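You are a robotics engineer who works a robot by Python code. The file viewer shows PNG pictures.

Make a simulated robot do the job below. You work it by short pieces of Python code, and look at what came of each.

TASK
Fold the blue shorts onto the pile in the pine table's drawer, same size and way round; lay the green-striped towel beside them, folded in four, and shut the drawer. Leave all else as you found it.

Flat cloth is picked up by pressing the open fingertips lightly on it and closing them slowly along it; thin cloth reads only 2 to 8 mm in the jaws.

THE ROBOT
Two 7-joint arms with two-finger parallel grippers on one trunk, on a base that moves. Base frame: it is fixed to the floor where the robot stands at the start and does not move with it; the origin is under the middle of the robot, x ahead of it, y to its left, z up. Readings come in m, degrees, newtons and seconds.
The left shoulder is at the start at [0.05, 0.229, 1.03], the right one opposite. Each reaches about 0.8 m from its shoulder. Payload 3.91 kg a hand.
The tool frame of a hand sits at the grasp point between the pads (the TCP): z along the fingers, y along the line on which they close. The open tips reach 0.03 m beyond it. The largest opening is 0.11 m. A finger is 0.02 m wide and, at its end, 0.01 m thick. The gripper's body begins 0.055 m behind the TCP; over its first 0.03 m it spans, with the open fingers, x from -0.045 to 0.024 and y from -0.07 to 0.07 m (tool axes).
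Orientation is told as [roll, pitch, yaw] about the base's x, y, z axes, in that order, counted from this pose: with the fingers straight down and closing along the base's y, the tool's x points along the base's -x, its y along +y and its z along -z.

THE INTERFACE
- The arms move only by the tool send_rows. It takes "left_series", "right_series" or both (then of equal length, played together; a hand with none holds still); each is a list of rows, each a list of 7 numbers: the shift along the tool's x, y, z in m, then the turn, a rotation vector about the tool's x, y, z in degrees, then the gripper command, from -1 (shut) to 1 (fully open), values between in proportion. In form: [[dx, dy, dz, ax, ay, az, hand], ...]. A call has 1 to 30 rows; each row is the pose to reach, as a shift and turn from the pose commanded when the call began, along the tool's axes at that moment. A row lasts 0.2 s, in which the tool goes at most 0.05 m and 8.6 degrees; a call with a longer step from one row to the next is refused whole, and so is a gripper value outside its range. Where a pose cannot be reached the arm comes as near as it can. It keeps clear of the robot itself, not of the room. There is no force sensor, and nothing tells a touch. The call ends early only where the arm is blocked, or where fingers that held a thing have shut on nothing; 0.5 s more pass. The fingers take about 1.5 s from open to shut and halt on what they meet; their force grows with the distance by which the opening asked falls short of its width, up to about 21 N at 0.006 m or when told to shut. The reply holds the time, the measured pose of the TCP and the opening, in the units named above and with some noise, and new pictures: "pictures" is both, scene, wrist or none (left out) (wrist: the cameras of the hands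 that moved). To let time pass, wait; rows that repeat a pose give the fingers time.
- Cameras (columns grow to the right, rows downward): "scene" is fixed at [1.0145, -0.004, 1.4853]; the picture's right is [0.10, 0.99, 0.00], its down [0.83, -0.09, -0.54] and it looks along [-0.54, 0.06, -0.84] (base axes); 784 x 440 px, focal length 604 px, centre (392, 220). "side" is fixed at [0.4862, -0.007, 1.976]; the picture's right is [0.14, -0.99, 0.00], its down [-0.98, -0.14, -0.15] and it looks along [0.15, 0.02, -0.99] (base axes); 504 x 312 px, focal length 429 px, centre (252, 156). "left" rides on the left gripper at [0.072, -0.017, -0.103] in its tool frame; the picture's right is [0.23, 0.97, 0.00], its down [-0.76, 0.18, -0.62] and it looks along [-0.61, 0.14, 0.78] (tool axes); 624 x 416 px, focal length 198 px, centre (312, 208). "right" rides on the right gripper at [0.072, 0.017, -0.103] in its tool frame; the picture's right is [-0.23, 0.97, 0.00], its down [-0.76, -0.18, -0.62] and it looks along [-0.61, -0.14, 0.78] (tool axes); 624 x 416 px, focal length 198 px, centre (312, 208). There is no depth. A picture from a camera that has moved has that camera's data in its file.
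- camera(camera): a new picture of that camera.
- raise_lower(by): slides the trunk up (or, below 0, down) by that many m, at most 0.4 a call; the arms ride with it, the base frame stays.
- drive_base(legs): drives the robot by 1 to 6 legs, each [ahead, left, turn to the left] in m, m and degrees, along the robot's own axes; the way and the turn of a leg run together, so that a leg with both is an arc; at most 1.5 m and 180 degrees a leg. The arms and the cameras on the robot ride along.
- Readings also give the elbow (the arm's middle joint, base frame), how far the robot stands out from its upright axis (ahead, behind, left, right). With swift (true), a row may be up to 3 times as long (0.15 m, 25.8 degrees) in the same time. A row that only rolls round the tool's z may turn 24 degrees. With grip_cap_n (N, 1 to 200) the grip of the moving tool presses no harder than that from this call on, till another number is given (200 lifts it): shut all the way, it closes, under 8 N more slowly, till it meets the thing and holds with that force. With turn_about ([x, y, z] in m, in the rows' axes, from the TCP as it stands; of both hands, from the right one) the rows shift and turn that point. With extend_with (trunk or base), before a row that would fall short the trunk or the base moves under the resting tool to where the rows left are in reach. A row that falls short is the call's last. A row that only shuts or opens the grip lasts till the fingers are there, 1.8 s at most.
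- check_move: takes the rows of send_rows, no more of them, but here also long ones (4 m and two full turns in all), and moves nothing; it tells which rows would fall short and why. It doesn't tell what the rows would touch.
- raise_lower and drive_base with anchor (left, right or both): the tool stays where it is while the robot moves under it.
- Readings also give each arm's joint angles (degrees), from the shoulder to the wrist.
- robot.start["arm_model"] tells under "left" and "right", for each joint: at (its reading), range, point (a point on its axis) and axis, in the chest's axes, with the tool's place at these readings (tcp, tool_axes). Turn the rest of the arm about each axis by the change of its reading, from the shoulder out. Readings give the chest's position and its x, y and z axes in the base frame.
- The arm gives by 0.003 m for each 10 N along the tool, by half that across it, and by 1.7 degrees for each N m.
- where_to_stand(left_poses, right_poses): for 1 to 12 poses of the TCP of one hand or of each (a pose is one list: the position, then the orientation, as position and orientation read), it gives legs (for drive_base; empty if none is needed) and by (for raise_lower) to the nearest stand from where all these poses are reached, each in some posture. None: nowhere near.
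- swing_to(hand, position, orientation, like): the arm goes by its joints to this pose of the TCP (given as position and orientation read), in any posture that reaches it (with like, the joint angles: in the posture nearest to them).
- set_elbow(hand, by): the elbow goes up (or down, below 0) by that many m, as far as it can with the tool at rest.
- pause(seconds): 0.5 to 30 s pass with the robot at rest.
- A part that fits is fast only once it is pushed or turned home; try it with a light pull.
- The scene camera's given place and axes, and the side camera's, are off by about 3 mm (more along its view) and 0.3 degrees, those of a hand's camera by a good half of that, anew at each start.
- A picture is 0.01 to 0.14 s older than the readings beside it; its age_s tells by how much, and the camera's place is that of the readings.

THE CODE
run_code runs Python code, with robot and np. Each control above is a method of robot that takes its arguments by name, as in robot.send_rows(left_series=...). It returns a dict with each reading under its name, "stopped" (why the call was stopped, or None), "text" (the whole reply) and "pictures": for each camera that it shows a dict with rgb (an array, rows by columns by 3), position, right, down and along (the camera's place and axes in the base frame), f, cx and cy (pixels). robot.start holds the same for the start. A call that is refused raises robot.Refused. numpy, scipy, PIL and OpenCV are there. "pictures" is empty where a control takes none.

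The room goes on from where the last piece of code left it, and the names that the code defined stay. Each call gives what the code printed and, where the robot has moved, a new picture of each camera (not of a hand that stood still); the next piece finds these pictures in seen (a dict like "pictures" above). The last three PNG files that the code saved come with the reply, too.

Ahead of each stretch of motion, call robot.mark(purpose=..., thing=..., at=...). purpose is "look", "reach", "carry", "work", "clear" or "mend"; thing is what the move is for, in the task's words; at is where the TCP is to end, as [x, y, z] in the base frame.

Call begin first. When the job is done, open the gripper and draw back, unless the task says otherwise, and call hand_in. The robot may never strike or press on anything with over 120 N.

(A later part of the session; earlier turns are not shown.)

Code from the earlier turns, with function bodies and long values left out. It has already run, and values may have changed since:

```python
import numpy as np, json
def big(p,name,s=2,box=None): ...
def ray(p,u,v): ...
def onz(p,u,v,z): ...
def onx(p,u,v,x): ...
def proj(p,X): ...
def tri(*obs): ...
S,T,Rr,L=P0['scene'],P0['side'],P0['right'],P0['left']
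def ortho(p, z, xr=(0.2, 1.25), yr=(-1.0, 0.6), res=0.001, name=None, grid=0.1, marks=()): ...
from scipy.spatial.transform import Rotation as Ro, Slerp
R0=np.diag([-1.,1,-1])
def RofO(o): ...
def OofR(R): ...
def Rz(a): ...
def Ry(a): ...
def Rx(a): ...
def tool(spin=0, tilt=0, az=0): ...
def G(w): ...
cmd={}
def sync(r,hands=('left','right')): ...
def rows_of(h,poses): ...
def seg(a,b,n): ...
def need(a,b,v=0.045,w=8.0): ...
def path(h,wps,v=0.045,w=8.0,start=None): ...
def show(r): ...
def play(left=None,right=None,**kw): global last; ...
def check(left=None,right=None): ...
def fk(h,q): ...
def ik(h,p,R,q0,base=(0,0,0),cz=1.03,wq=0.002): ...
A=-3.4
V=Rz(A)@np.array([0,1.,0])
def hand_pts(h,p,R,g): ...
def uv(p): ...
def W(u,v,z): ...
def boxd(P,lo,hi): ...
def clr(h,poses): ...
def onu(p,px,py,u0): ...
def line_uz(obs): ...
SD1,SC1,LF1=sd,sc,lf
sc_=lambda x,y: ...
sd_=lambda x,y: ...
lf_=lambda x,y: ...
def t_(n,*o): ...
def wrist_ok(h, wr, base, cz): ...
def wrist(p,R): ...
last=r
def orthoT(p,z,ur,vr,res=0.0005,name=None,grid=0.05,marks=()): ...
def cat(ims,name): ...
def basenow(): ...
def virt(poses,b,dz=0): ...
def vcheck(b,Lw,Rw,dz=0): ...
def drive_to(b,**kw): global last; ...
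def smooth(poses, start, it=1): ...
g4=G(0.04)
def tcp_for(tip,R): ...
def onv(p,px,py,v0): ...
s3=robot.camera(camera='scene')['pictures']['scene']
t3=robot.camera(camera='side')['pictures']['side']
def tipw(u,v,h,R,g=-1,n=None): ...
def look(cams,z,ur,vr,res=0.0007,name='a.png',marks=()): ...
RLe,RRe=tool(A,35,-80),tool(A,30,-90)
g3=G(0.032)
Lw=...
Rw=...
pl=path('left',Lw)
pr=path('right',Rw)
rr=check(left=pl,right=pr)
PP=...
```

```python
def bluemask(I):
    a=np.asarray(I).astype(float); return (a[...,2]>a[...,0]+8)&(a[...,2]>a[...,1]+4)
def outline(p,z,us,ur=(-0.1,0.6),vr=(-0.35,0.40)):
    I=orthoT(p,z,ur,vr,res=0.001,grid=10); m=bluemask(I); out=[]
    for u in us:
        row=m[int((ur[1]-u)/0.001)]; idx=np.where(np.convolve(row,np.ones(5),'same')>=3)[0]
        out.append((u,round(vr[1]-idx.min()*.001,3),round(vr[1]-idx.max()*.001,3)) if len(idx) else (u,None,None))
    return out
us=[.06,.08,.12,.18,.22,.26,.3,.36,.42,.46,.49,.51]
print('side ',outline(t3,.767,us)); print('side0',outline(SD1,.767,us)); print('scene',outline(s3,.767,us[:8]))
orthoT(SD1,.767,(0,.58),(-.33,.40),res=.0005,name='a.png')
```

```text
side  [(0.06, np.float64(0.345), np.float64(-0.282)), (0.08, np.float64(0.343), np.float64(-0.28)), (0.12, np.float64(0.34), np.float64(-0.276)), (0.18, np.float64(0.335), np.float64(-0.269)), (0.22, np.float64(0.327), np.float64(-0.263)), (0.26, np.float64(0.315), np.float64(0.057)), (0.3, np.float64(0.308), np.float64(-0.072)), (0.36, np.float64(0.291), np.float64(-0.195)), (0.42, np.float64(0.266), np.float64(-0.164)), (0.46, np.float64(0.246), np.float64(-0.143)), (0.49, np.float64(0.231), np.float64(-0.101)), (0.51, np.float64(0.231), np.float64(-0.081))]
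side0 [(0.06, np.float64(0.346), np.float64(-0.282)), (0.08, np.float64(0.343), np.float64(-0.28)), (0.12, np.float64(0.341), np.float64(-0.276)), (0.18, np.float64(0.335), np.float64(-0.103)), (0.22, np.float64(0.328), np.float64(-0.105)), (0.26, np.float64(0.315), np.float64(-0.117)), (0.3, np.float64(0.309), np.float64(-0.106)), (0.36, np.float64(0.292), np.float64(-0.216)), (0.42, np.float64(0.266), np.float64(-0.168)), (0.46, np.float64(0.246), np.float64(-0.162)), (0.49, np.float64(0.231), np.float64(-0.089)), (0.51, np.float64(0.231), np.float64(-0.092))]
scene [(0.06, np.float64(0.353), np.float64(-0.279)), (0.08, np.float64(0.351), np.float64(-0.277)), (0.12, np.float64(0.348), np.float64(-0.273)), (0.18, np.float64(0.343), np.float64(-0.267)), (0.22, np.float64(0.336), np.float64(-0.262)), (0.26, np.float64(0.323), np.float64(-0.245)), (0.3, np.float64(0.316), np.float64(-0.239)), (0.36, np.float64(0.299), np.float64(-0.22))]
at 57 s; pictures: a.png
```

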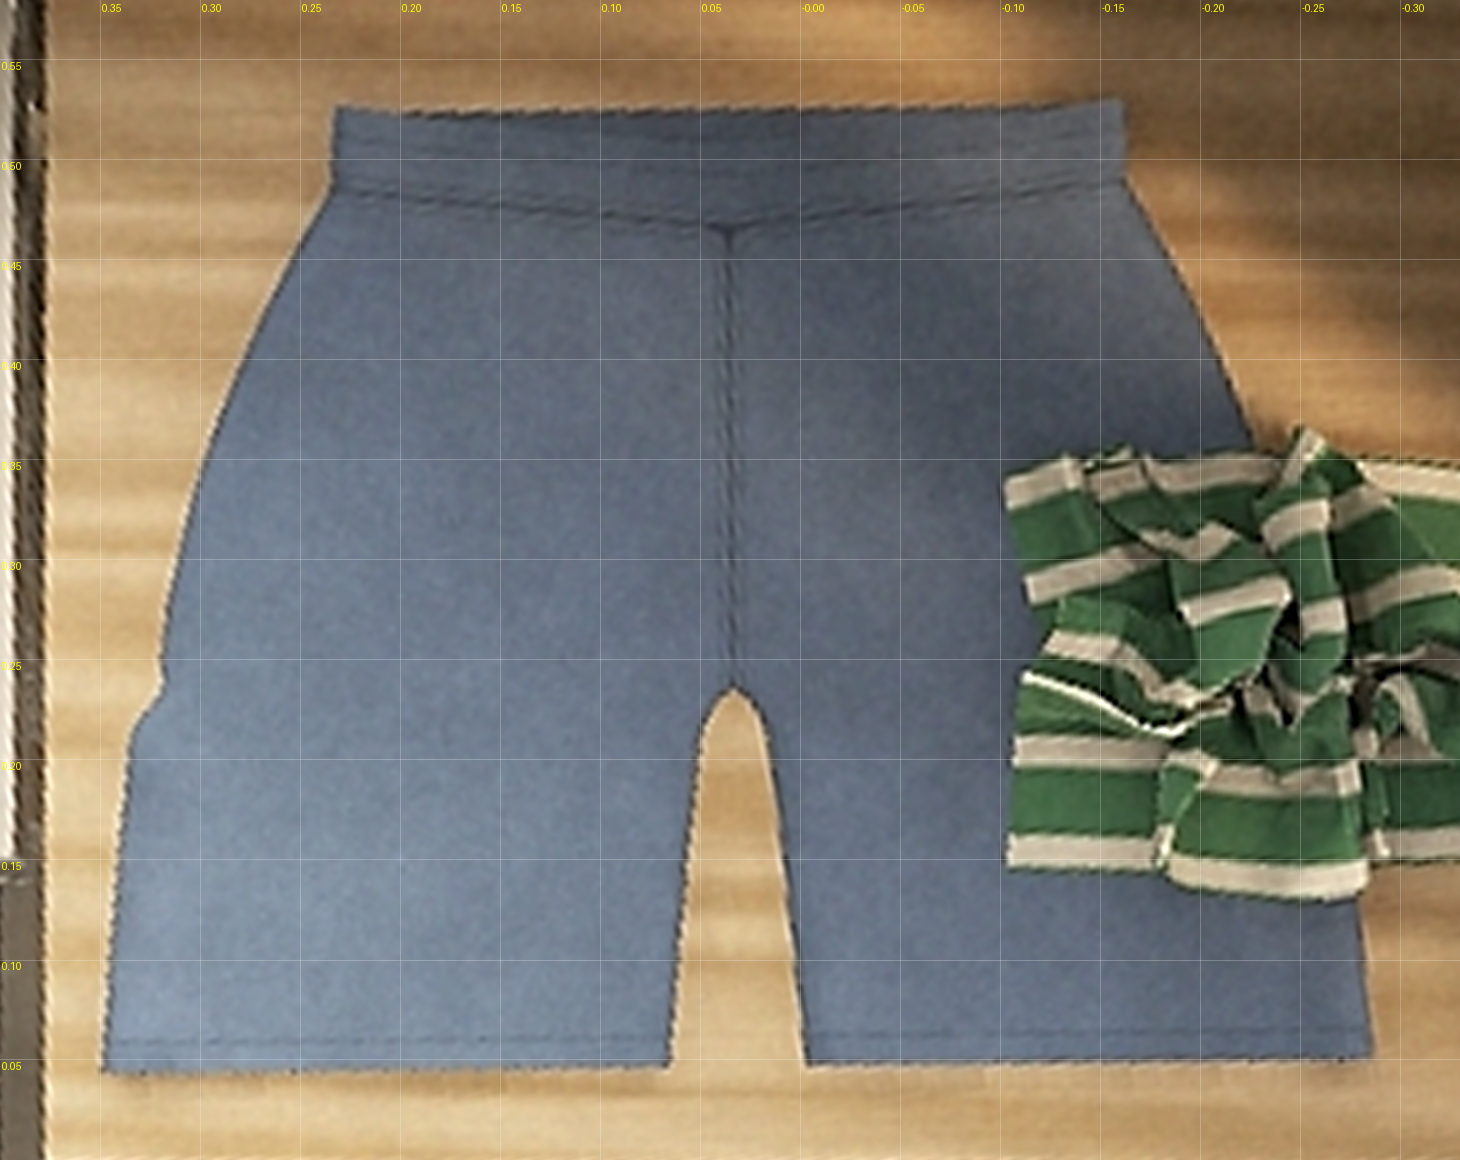

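```python
VC=0.035
def G1(b1,ride,tf0=42,tf1=35,lead=25,spin=-179):
    Rf=lambda t:tool(A+spin,t,A); Rn=lambda l:tool(A,l,A-90)
    hr=ride/2
    far1=[tipw(.505,VC+.182,.11,Rf(tf0),G(.035)),tipw(.505,VC+.182,0.002,Rf(tf0)),tipw(.503,VC+.168,.06,Rf(tf0-2)),tipw(.50,VC+hr,.12,Rf(tf0-4))]
    near1=[tipw(.068,VC+.298,.11,Rn(0),G(.035)),tipw(.068,VC+.298,0.002,Rn(0)),tipw(.074,VC+.25,.15,Rn(5)),tipw(.08,VC+hr,.268,Rn(15))]
    far2=[tipw(.503,VC-.16,.07,Rf(tf1)),tipw(.508,VC-.18,.015,Rf(tf1))]
    near2=[tipw(.078,VC-.24,.16,Rn(lead+8)),tipw(.074,VC-.30,.015,Rn(lead))]
    b2=(b1[0]-V[0]*ride,b1[1]-V[1]*ride,b1[2])
    return far1,near1,far2,near2,b2
for b1,ride in[((0.25,0.13,10),0.24),((0.255,0.10,12),0.22)]:
  for dz in(0,0.07):
    for lead in(25,10):
        far1,near1,far2,near2,b2=G1(b1,ride,lead=lead)
        Rv=virt(far1,b1,dz)+virt(far2,b2,dz); Lv=virt(near1,b1,dz)+virt(near2,b2,dz)
        mid=seg(cmd['right'],Rv[0],2)[0]; midL=seg(cmd['left'],Lv[0],2)[0]
        mid=(mid[0],tool(basenow()[2]-10-60,25,basenow()[2]-10),mid[2])
        print(b1,dz,lead,robot.check_move(left_series=rows_of('left',[midL]+Lv),right_series=rows_of('right',[mid]+Rv))['text'])
```

```text
(0.25, 0.13, 10) 0 25 right hand would fall short: row 2, 3, 4, 5, 6, 7 (row 2: joint 7 at its end (1 is at the shoulder); short by 0.09 m and 115.0 degrees; another posture of the arm reaches the last pose; with extend_with the robot looks for a place from which the rows are in reach)
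(0.25, 0.13, 10) 0 10 right hand would fall short: row 2, 3, 4, 5, 6, 7 (row 2: joint 7 at its end (1 is at the shoulder); short by 0.09 m and 115.0 degrees; another posture of the arm reaches the last pose; with extend_with the robot looks for a place from which the rows are in reach)
(0.25, 0.13, 10) 0.07 25 right hand would fall short: row 2, 3, 4, 5, 6, 7 (row 2: joint 7 at its end (1 is at the shoulder); short by 0.09 m and 112.0 degrees; another posture of the arm reaches the last pose; with extend_with the robot looks for a place from which the rows are in reach)
(0.25, 0.13, 10) 0.07 10 right hand would fall short: row 2, 3, 4, 5, 6, 7 (row 2: joint 7 at its end (1 is at the shoulder); short by 0.09 m and 112.0 degrees; another posture of the arm reaches the last pose; with extend_with the robot looks for a place from which the rows are in reach)
(0.255, 0.1, 12) 0 25 right hand would fall short: row 2, 3, 4, 5, 6, 7 (row 2: joint 7 at its end (1 is at the shoulder); short by 0.089 m and 115.0 degrees; another posture of the arm reaches the last pose; with extend_with the robot looks for a place from which the rows are in reach)
(0.255, 0.1, 12) 0 10 right hand would fall short: row 2, 3, 4, 5, 6, 7 (row 2: joint 7 at its end (1 is at the shoulder); short by 0.089 m and 115.0 degrees; another posture of the arm reaches the last pose; with extend_with the robot looks for a place from which the rows are in reach)
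(0.255, 0.1, 12) 0.07 25 right hand would fall short: row 2, 3, 4, 5, 6, 7 (row 2: joint 7 at its end (1 is at the shoulder); short by 0.089 m and 111.0 degrees; another posture of the arm reaches the last pose; with extend_with the robot looks for a place from which the rows are in reach)
(0.255, 0.1, 12) 0.07 10 right hand would fall short: row 2, 3, 4, 5, 6, 7 (row 2: joint 7 at its end (1 is at the shoulder); short by 0.089 m and 111.0 degrees; another posture of the arm reaches the last pose; with extend_with the robot looks for a place from which the rows are in reach)
at 57 s; pictures: scene, side
```

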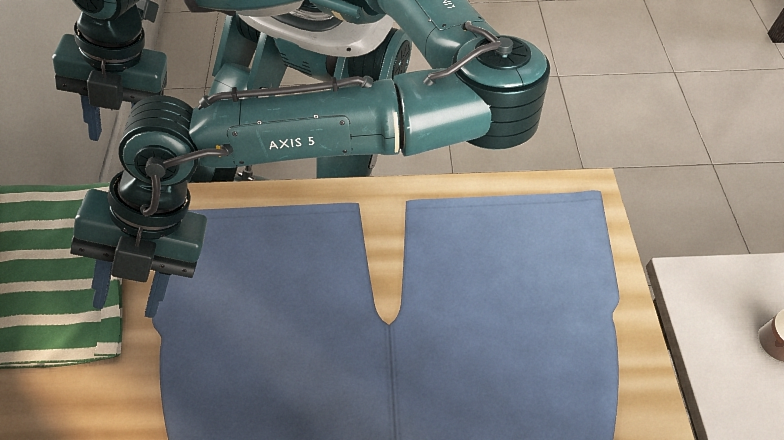

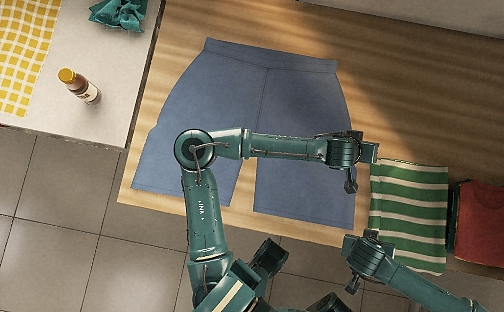

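```python
def trace(h,poses,b,cz=1.0315,q0=None):
    q=np.array(q0 if q0 is not None else last[h+'_joint angles'],float)
    for P in poses:
        q,e,ea,el=ik(h,P[0],P[1],q,b,cz); print(h,q.round(0),round(e,3),round(ea,1),el.round(2))
    return q
b1=(0.25,0.13,10)
far1,near1,far2,near2,b2=G1(b1,.24)
Rv=virt(far1,b1); mid=seg(cmd['right'],Rv[0],2)[0]; mid=(mid[0],tool(basenow()[2]-10-60,25,basenow()[2]-10),mid[2])
_=trace('right',path('right',[mid,Rv[0]],v=.1,w=30),basenow())
for spin in (0,):
  for dz in(0,0.07):
    far1,near1,far2,near2,b2=G1(b1,.24,spin=spin)
    Rv=virt(far1,b1,dz)+virt(far2,b2,dz); Lv=virt(near1,b1,dz)+virt(near2,b2,dz)
    print(dz,robot.check_move(left_series=rows_of('left',Lv),right_series=rows_of('right',Rv))['text'])
```

```text
right [112.   9. -99. 103. -86.  89. -92.] 0.0 0.0 [ 0.31 -0.52  1.14]
right [ 110.   12. -101.   99.  -90.   85.  -74.] 0.0 0.0 [ 0.3  -0.53  1.13]
right [ 108.   13. -102.   94.  -94.   82.  -54.] 0.0 0.0 [ 0.3  -0.54  1.12]
right [ 106.   14. -103.   88.  -99.   79.  -35.] 0.0 0.0 [ 0.3  -0.55  1.11]
right [ 104.   15. -102.   84. -103.   75.  -15.] 0.0 0.0 [ 0.3  -0.55  1.1 ]
right [ 101.   15. -101.   79. -108.   72.    6.] 0.0 0.0 [ 0.3  -0.55  1.09]
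right [  98.   13.  -99.   72. -114.   70.   27.] 0.0 0.0 [ 0.31 -0.55  1.07]
right [  96.   10.  -98.   62. -118.   68.   47.] 0.0 0.0 [ 0.32 -0.54  1.06]
right [  93.    4.  -96.   48. -121.   67.   65.] 0.0 0.0 [ 0.34 -0.51  1.05]
0 every row is in reach
0.07 every row is in reach
at 57 s; pictures: scene, side
```

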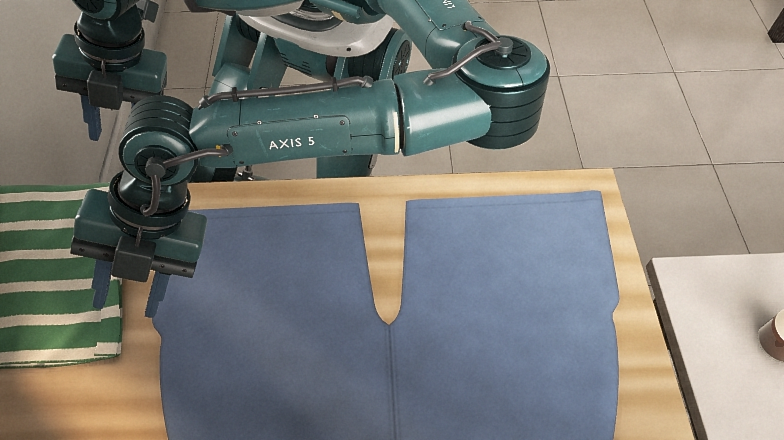

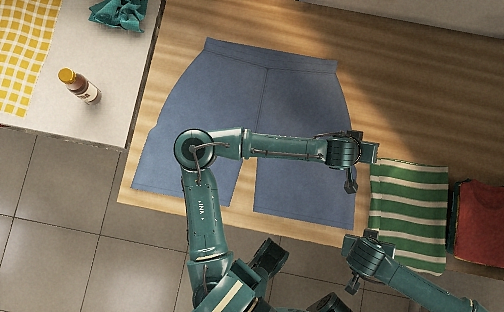

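```python
def G1(b1,ride,tf0=40,lead=15):
    Rf=lambda t,az=0:tool(A+az,t,A+az); Rn=lambda l:tool(A,l,A-90)
    hr=ride/2
    far1=[tipw(.505,VC+.182,.10,Rf(tf0),G(.035)),tipw(.505,VC+.182,0.002,Rf(tf0)),tipw(.503,VC+.168,.06,Rf(tf0-2,14)),tipw(.50,VC+hr,.12,Rf(tf0-5,25))]
    near1=[tipw(.068,VC+.298,.11,Rn(0),G(.035)),tipw(.068,VC+.298,0.002,Rn(0)),tipw(.074,VC+.25,.15,Rn(5)),tipw(.08,VC+hr,.268,Rn(12))]
    far2=[tipw(.503,VC-.16,.07,Rf(33,18)),tipw(.508,VC-.18,.015,Rf(32,8))]
    near2=[tipw(.078,VC-.24,.16,Rn(lead+10)),tipw(.074,VC-.30,.015,Rn(lead))]
    return far1,near1,far2,near2,(b1[0]-V[0]*ride,b1[1]-V[1]*ride,b1[2])
for b1 in[(0.25,0.13,10),(0.25,0.11,10)]:
 for dz in(0,0.07):
  for lead in(15,0):
    far1,near1,far2,near2,b2=G1(b1,.24,lead=lead)
    Rv=virt(far1,b1,dz)+virt(far2,b2,dz); Lv=virt(near1,b1,dz)+virt(near2,b2,dz)
    print(b1,dz,lead,robot.check_move(left_series=rows_of('left',Lv),right_series=rows_of('right',Rv))['text'])
```

```text
(0.25, 0.13, 10) 0 15 every row is in reach
(0.25, 0.13, 10) 0 0 every row is in reach
(0.25, 0.13, 10) 0.07 15 every row is in reach
(0.25, 0.13, 10) 0.07 0 every row is in reach
(0.25, 0.11, 10) 0 15 every row is in reach
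(0.25, 0.11, 10) 0 0 every row is in reach
(0.25, 0.11, 10) 0.07 15 every row is in reach
(0.25, 0.11, 10) 0.07 0 every row is in reach
at 57 s; pictures: scene, side
```

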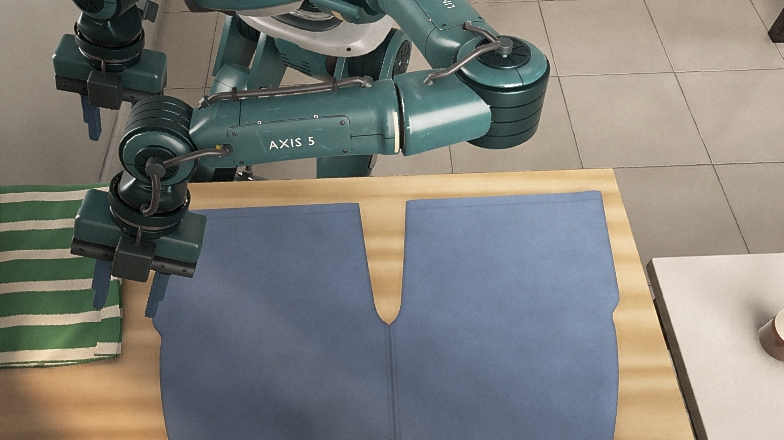

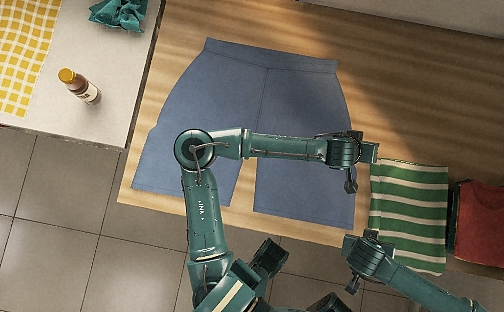

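```python
def tl2(spin,lat,fwd):
    # closing line along u (spin +-90); lat>0: tips lean to the left (+v); fwd>0: tips lean ahead (+u)
    return Rz(A)@Ry(-fwd)@Rx(lat)@Rz(spin)@R0
def T3(fw=25,ll=-25,lr=10,uend=-0.012):
    vL,vR=-.368,-.508
    Lw=[tipw(.110,vL,.07,tl2(-90,ll,0),g4),tipw(.110,vL,0.002,tl2(-90,ll,0),g4),tipw(.15,vL+.003,.175,tl2(-90,ll-8,5)),tipw(.115,vL+.005,.115,tl2(-90,ll-8,10)),tipw(.04,vL+.005,.04,tl2(-90,ll-8,fw)),tipw(uend,vL+.005,.012,tl2(-90,ll-8,fw))]
    Rw=[tipw(.119,vR,.07,tl2(-90,lr,0),g4),tipw(.119,vR,0.002,tl2(-90,lr,0),g4),tipw(.15,vR+.003,.175,tl2(-90,lr+5,5)),tipw(.115,vR+.005,.115,tl2(-90,lr+5,10)),tipw(.04,vR+.005,.04,tl2(-90,lr+5,fw)),tipw(uend,vR+.005,.012,tl2(-90,lr+5,fw))]
    return Lw,Rw
print(tl2(-90,-25,0)[:,2],tl2(-90,10,25)[:,2])
for fw,ll,lr in[(25,-20,10),(25,-25,10),(10,-25,10),(35,-25,10)]:
    Lw,Rw=T3(fw,ll,lr)
    print(fw,ll,lr,robot.check_move(left_series=rows_of('left',Lw),right_series=rows_of('right',Rw))['text'])
t_('red corner',(seen['right'],110,168),(Rr,25/2.5,688/2.5))
```

```text
[-0.0251 -0.4219 -0.9063] [ 0.4258  0.1487 -0.8925]
25 -20 10 every row is in reach
25 -25 10 every row is in reach
10 -25 10 every row is in reach
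35 -25 10 every row is in reach
red corner [ 0.4855 -0.7477  0.804 ] uvz [ 0.0613 -0.7454  0.804 ] [0.0001, 0.0001]
at 57 s; pictures: scene, side
```

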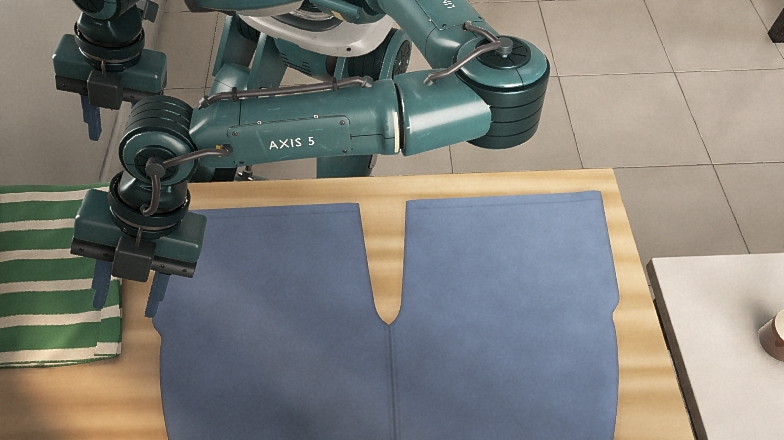

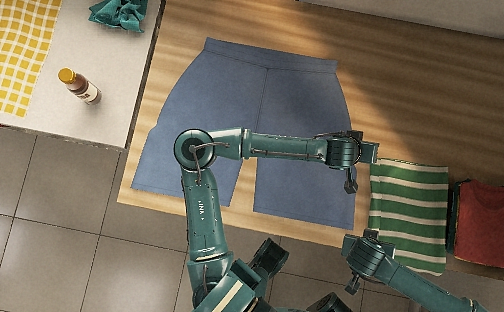

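```python
RLt,RRt=tl2(-90,-20,0),tl2(-90,10,0); g42=G(0.042)
Lw=[tipw(.125,-.355,.06,RLt,g42,n=11),tipw(.112,-.368,.012,RLt,g42,n=2),tipw(.112,-.368,0.001,RLt,g42,n=2)]
Rw=[tipw(.112,-.505,.06,RRt,g42,n=11),tipw(.119,-.508,.012,RRt,g42,n=2),tipw(.119,-.508,0.002,RRt,g42,n=2)]
pl=path('left',Lw);pr=path('right',Rw)
def steps(h,P):
    Q=[cmd[h]]+list(P); return round(max(np.linalg.norm(np.array(b[0])-np.array(a[0])) for a,b in zip(Q,Q[1:])),3),round(max(np.degrees(Ro.from_matrix(a[1].T@b[1]).magnitude()) for a,b in zip(Q,Q[1:])),1)
print(steps('left',pl),steps('right',pr))
rr=check(left=pl,right=pr)
if 'every row' in rr['text'] and max(steps('left',pl)[1],steps('right',pr)[1])<8.6:
    robot.mark(purpose='reach',thing='the green-striped towel',at=pr[-1][0].tolist())
    r=play(left=pl,right=pr)
```

```text
(np.float64(0.026), np.float64(8.0)) (np.float64(0.024), np.float64(8.5))
every row is in reach
t 61.3 stopped None base [0.1606, -0.1211, -32.8] chest [0.1638, -0.1214, 1.0314]
  left [0.559, -0.3638, 0.7939] [-0.1, -20.4, -93.5] w 0.0395 err [-0.0001 -0.      0.0027] q [91.6, 26.3, -102.9, 101.5, 83.2, -58.2, 17.1] el [0.637, -0.014, 1.0348]
  right [0.5571, -0.519, 0.796] [0.4, 9.9, -93.3] w 0.0401 err [0.0002 0.0004 0.0025] q [91.9, 24.9, -102.8, 70.7, -74.5, 76.5, -76.8] el [0.262, -0.5939, 1.0371]
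at 61 s; pictures: scene, right, left, side
```

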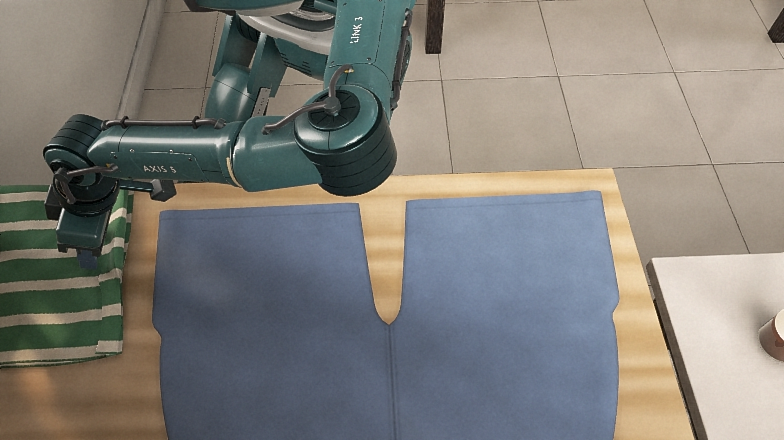

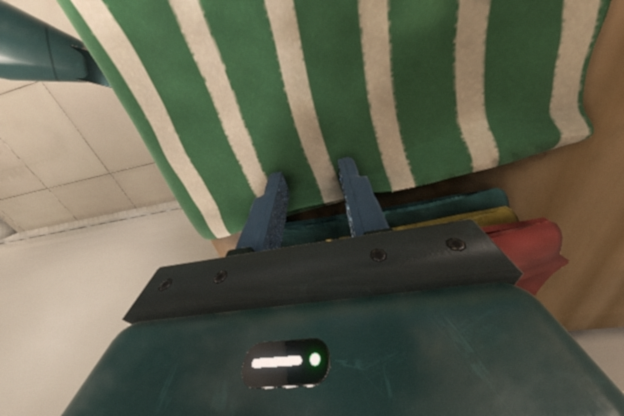

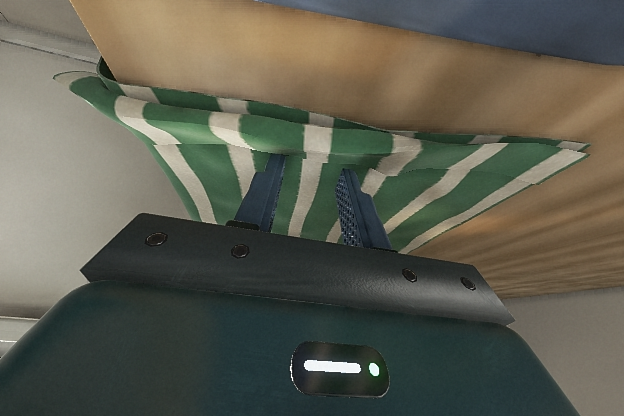

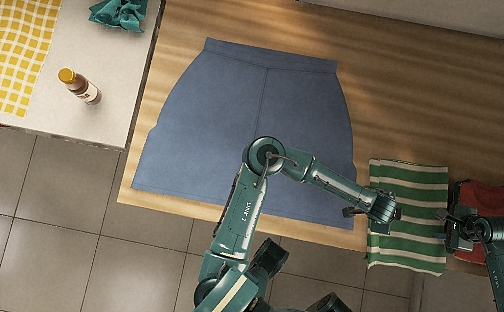

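```python
robot.mark(purpose='work',thing='the green-striped towel',at=cmd['right'][0].tolist())
def closing(h,gs): return [(cmd[h][0],cmd[h][1],g) for g in gs]
r=play(left=closing('left',[G(.02),-1]),right=closing('right',[G(.02),-1]))
```

```text
t 67.2 stopped None base [0.1607, -0.1211, -32.8] chest [0.1638, -0.1211, 1.0338]
  left [0.5588, -0.3641, 0.7938] [-0.2, -20.4, -93.7] w 0.0032 err [-0.0003 -0.0003  0.0026] q [91.7, 26.1, -103.5, 101.2, 83.5, -57.6, 16.7] el [0.637, -0.0152, 1.038]
  right [0.5567, -0.5191, 0.7959] [0.1, 9.9, -93.5] w 0.0023 err [-0.0002  0.0003  0.0024] q [91.7, 24.8, -102.9, 70.5, -74.6, 76.5, -76.8] el [0.2622, -0.5931, 1.038]
at 67 s; pictures: scene, right, left, side
```

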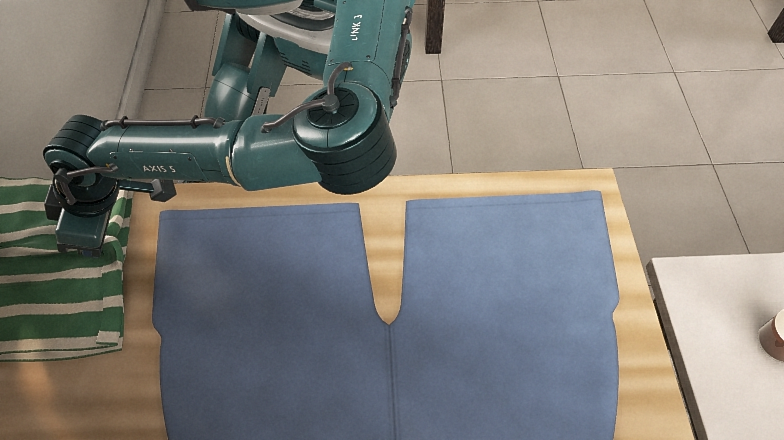

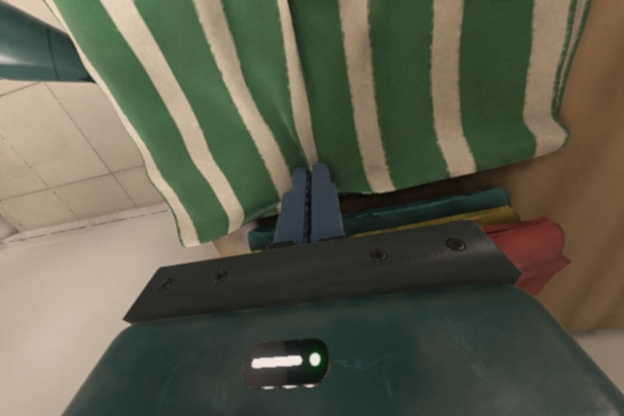

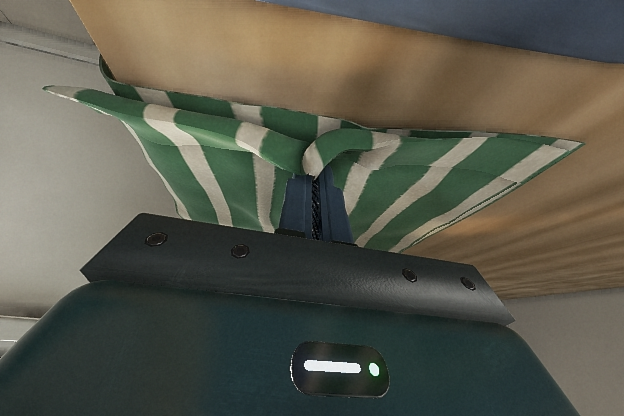

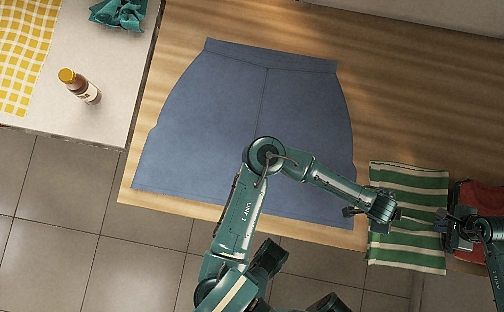

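```python
PP=look(('left','scene','side'),0.763,(-0.06,0.30),(-0.45,-0.25),res=0.0004)
big(PP['left'],'b.png',2.8,(20,30,600,260))
for px,py in[(200,93),(260,102),(330,116),(400,128),(480,133)]: print(uv(onz(PP['left'],px,py,.7625)))
```

```text
[ 0.0416 -0.3236  0.7625]
[ 0.0729 -0.3204  0.7625]
[ 0.1111 -0.3185  0.7625]
[ 0.1513 -0.3153  0.7625]
[ 0.1945 -0.3067  0.7625]
at 67 s; pictures: a.png, b.png
```

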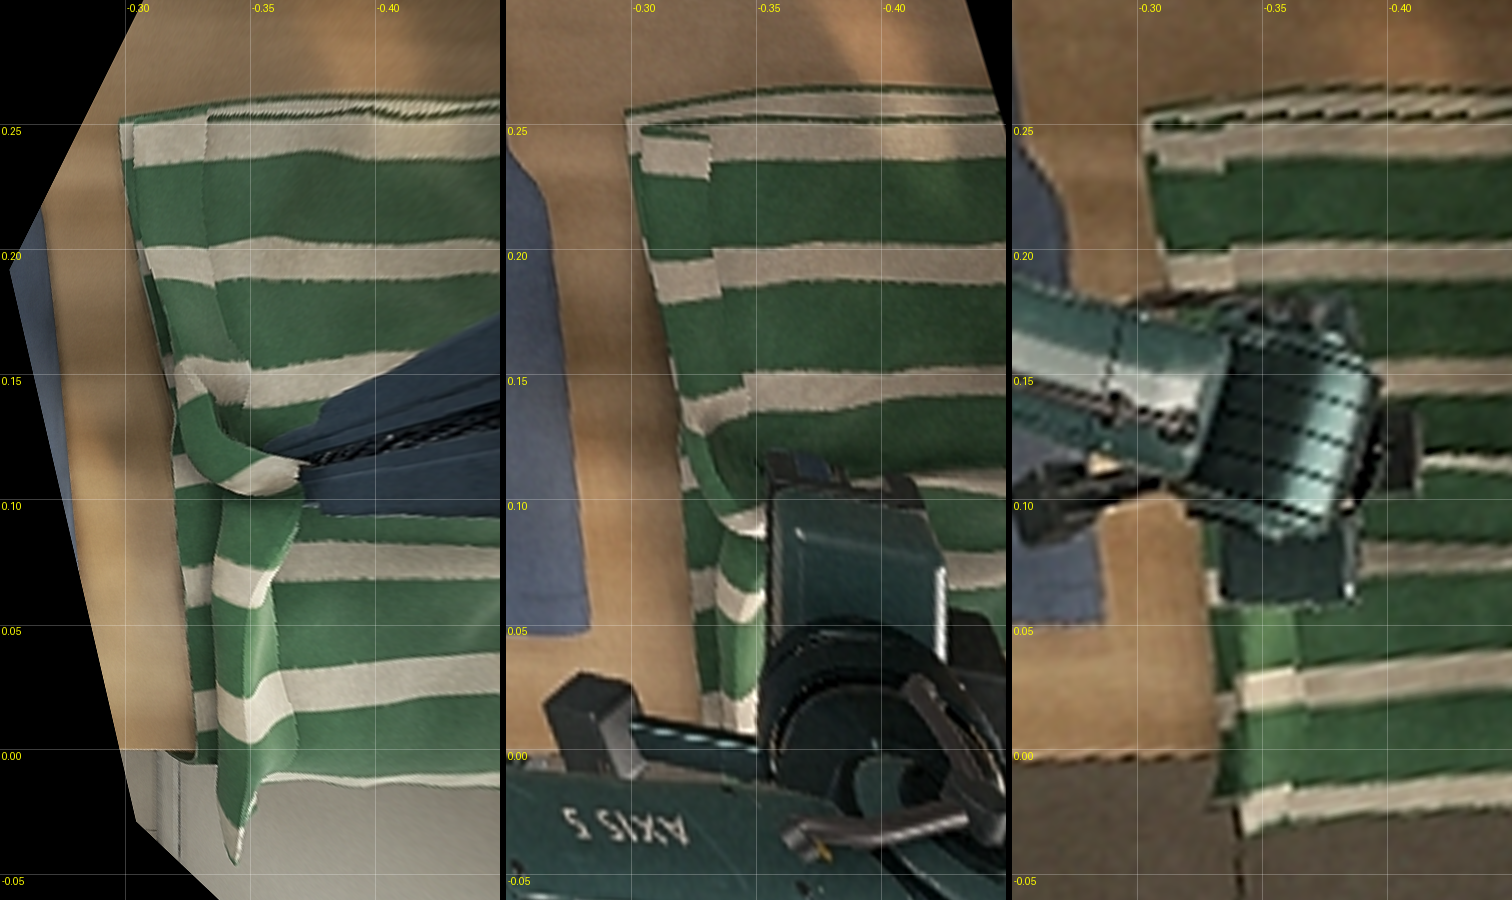

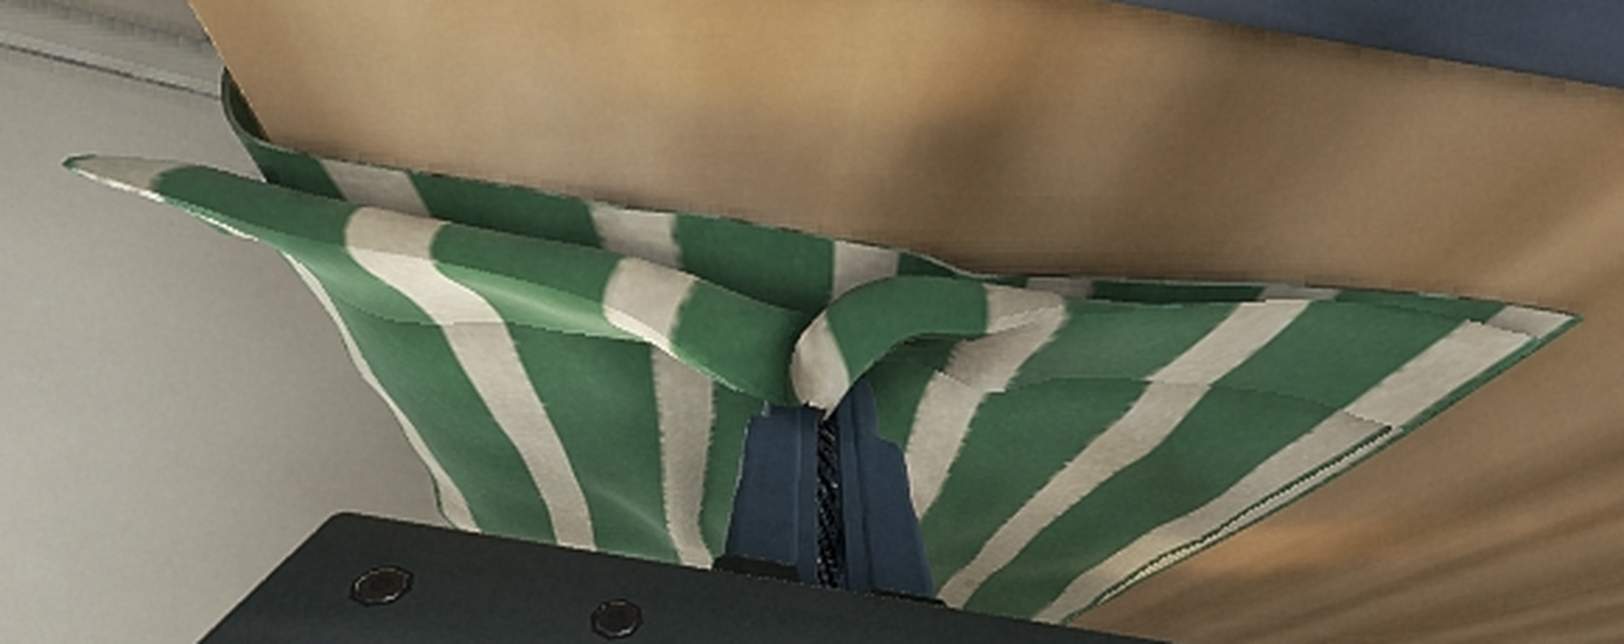

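```python
RL35=tl2(-90,-35,0); g46=G(0.046)
Lw=[tipw(.112,-.379,.009,RLt,-1,n=1),tipw(.112,-.379,.012,RLt,G(.022),n=1),tipw(.112,-.372,.022,RLt,G(.026),n=1),tipw(.112,-.345,.05,tl2(-90,-27,0),G(.035),n=2),tipw(.112,-.315,.028,RL35,g46,n=2),tipw(.112,-.326,.010,RL35,g46,n=1),tipw(.112,-.335,.002,RL35,g46,n=2)]
pl=path('left',Lw); print(steps('left',pl))
rr=check(left=pl)
if 'every row' in rr['text']:
    robot.mark(purpose='mend',thing='the green-striped towel',at=pl[-1][0].tolist())
    r=play(left=pl)
    PP=look(('left','scene','side'),0.763,(-0.06,0.30),(-0.45,-0.25),res=0.0004)
    big(PP['left'],'b.png',4,(130,80,500,260))
```

```text
(np.float64(0.021), np.float64(4.0))
every row is in reach
t 69.7 stopped None base [0.1607, -0.1211, -32.8] chest [0.1641, -0.1211, 1.0311]
  left [0.5618, -0.3235, 0.7916] [0.1, -35.3, -93.7] w 0.0462 err [0.0003 0.0004 0.003 ] q [87.6, 41.6, -103.6, 115.3, 69.6, -43.3, 20.7] el [0.6409, 0.069, 1.016]
  right [0.5568, -0.5191, 0.7959] [0.1, 9.9, -93.5] w 0.0023 err [-0.0001  0.0003  0.0024] q [91.9, 24.9, -102.8, 70.6, -74.5, 76.8, -76.7] el [0.2621, -0.593, 1.036]
at 70 s; pictures: scene, left, side, a.png, b.png
```

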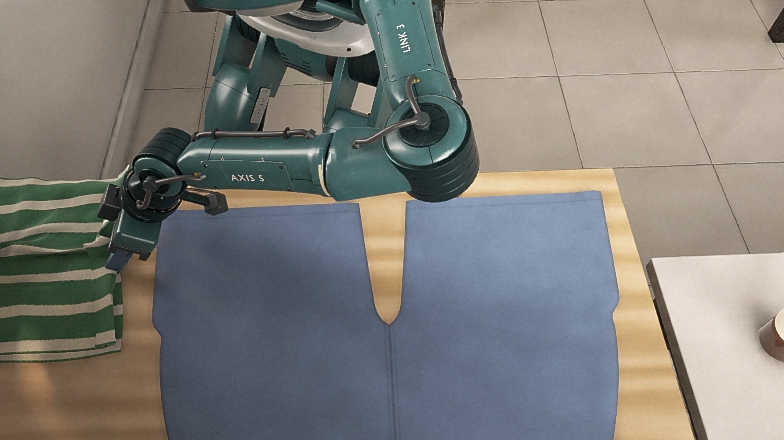

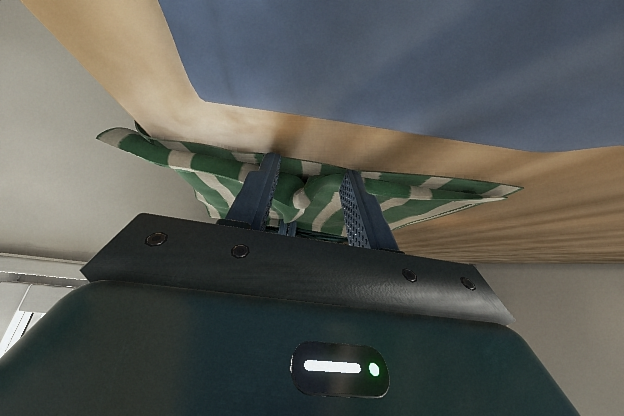

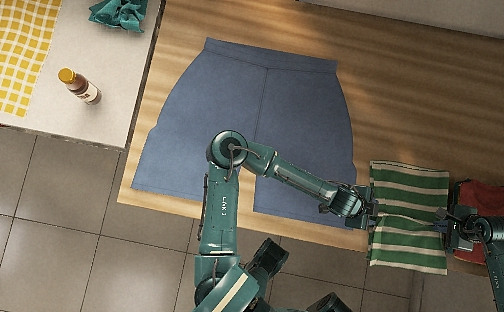

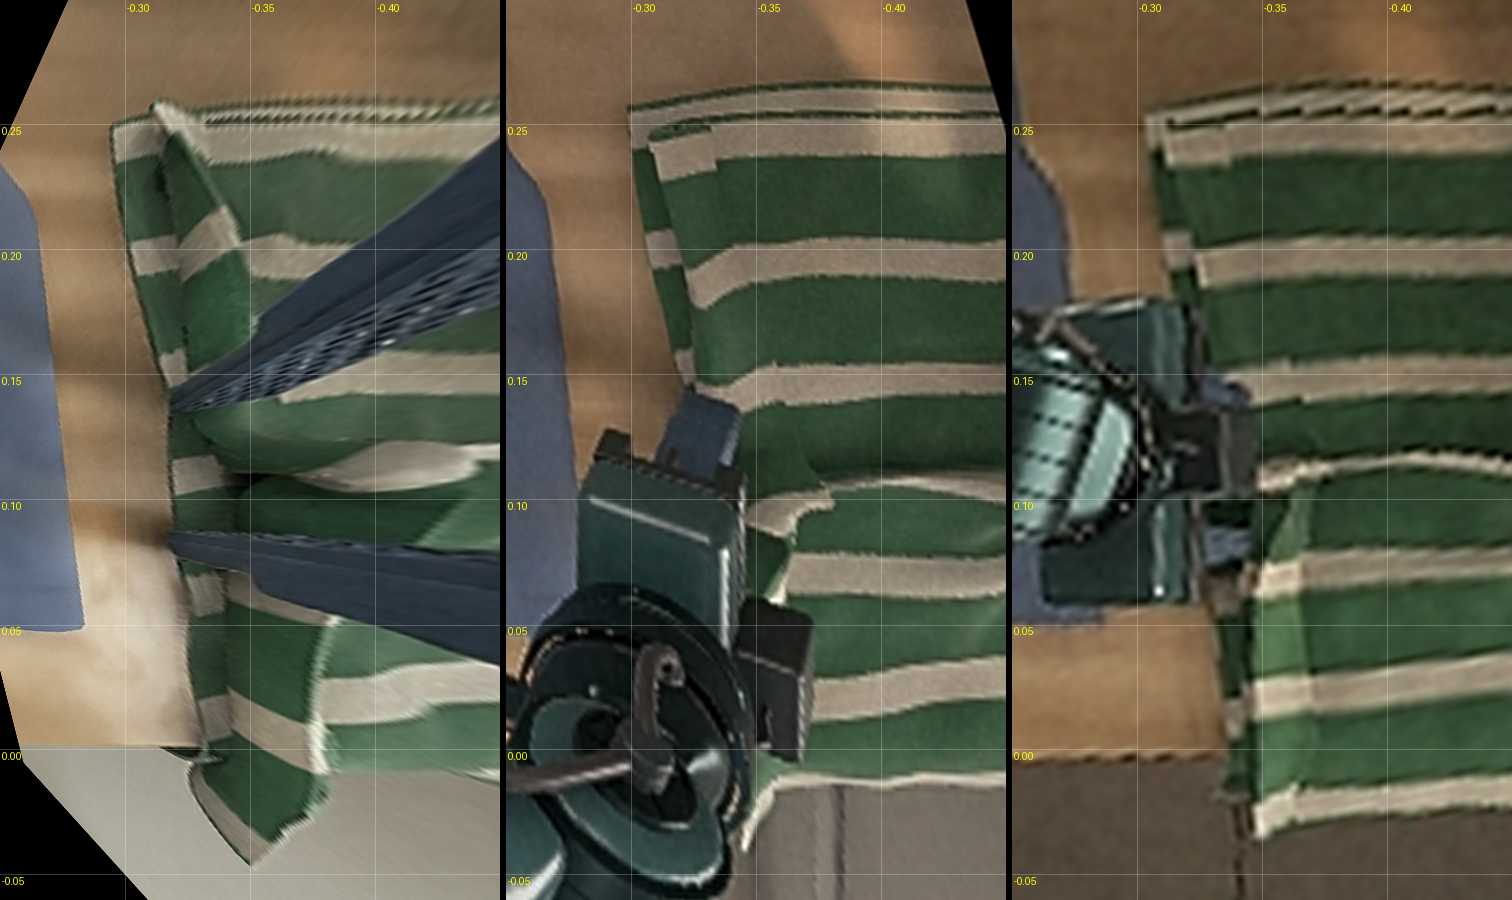

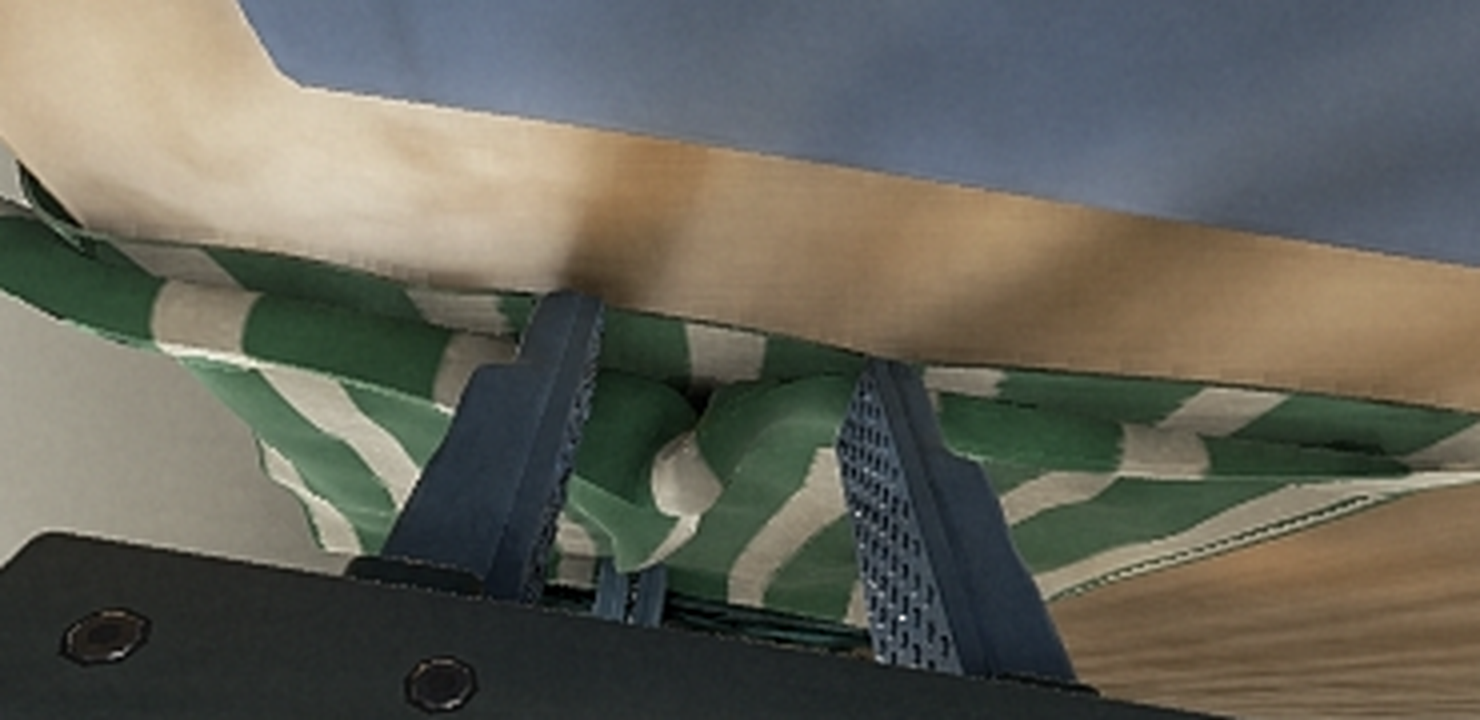

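```python
pl=path('left',[tipw(.112,-.335,.009,RL35,g46,n=1),tipw(.112,-.342,.009,RL35,g46,n=1),tipw(.112,-.342,.002,RL35,g46,n=1)])
robot.mark(purpose='mend',thing='the green-striped towel',at=pl[-1][0].tolist())
r=play(left=pl+[(pl[-1][0],RL35,g46),(pl[-1][0],RL35,-1)])
PP=look(('left','scene','side'),0.763,(-0.06,0.30),(-0.45,-0.25),res=0.0004)
big(PP['left'],'b.png',4,(130,80,500,260))
```

```text
t 75.9 stopped None base [0.1607, -0.1211, -32.8] chest [0.1641, -0.1212, 1.031]
  left [0.5613, -0.3311, 0.7924] [0.3, -35.6, -93.7] w 0.0065 err [ 0.0003 -0.0002  0.0038] q [87.3, 40.3, -103.0, 114.4, 69.2, -43.5, 21.2] el [0.6409, 0.063, 1.015]
  right [0.5568, -0.5192, 0.7959] [0.1, 9.9, -93.5] w 0.0023 err [-0.0001  0.0002  0.0024] q [91.9, 24.9, -102.8, 70.6, -74.5, 76.8, -76.7] el [0.2621, -0.593, 1.036]
at 76 s; pictures: scene, left, side, a.png, b.png
```

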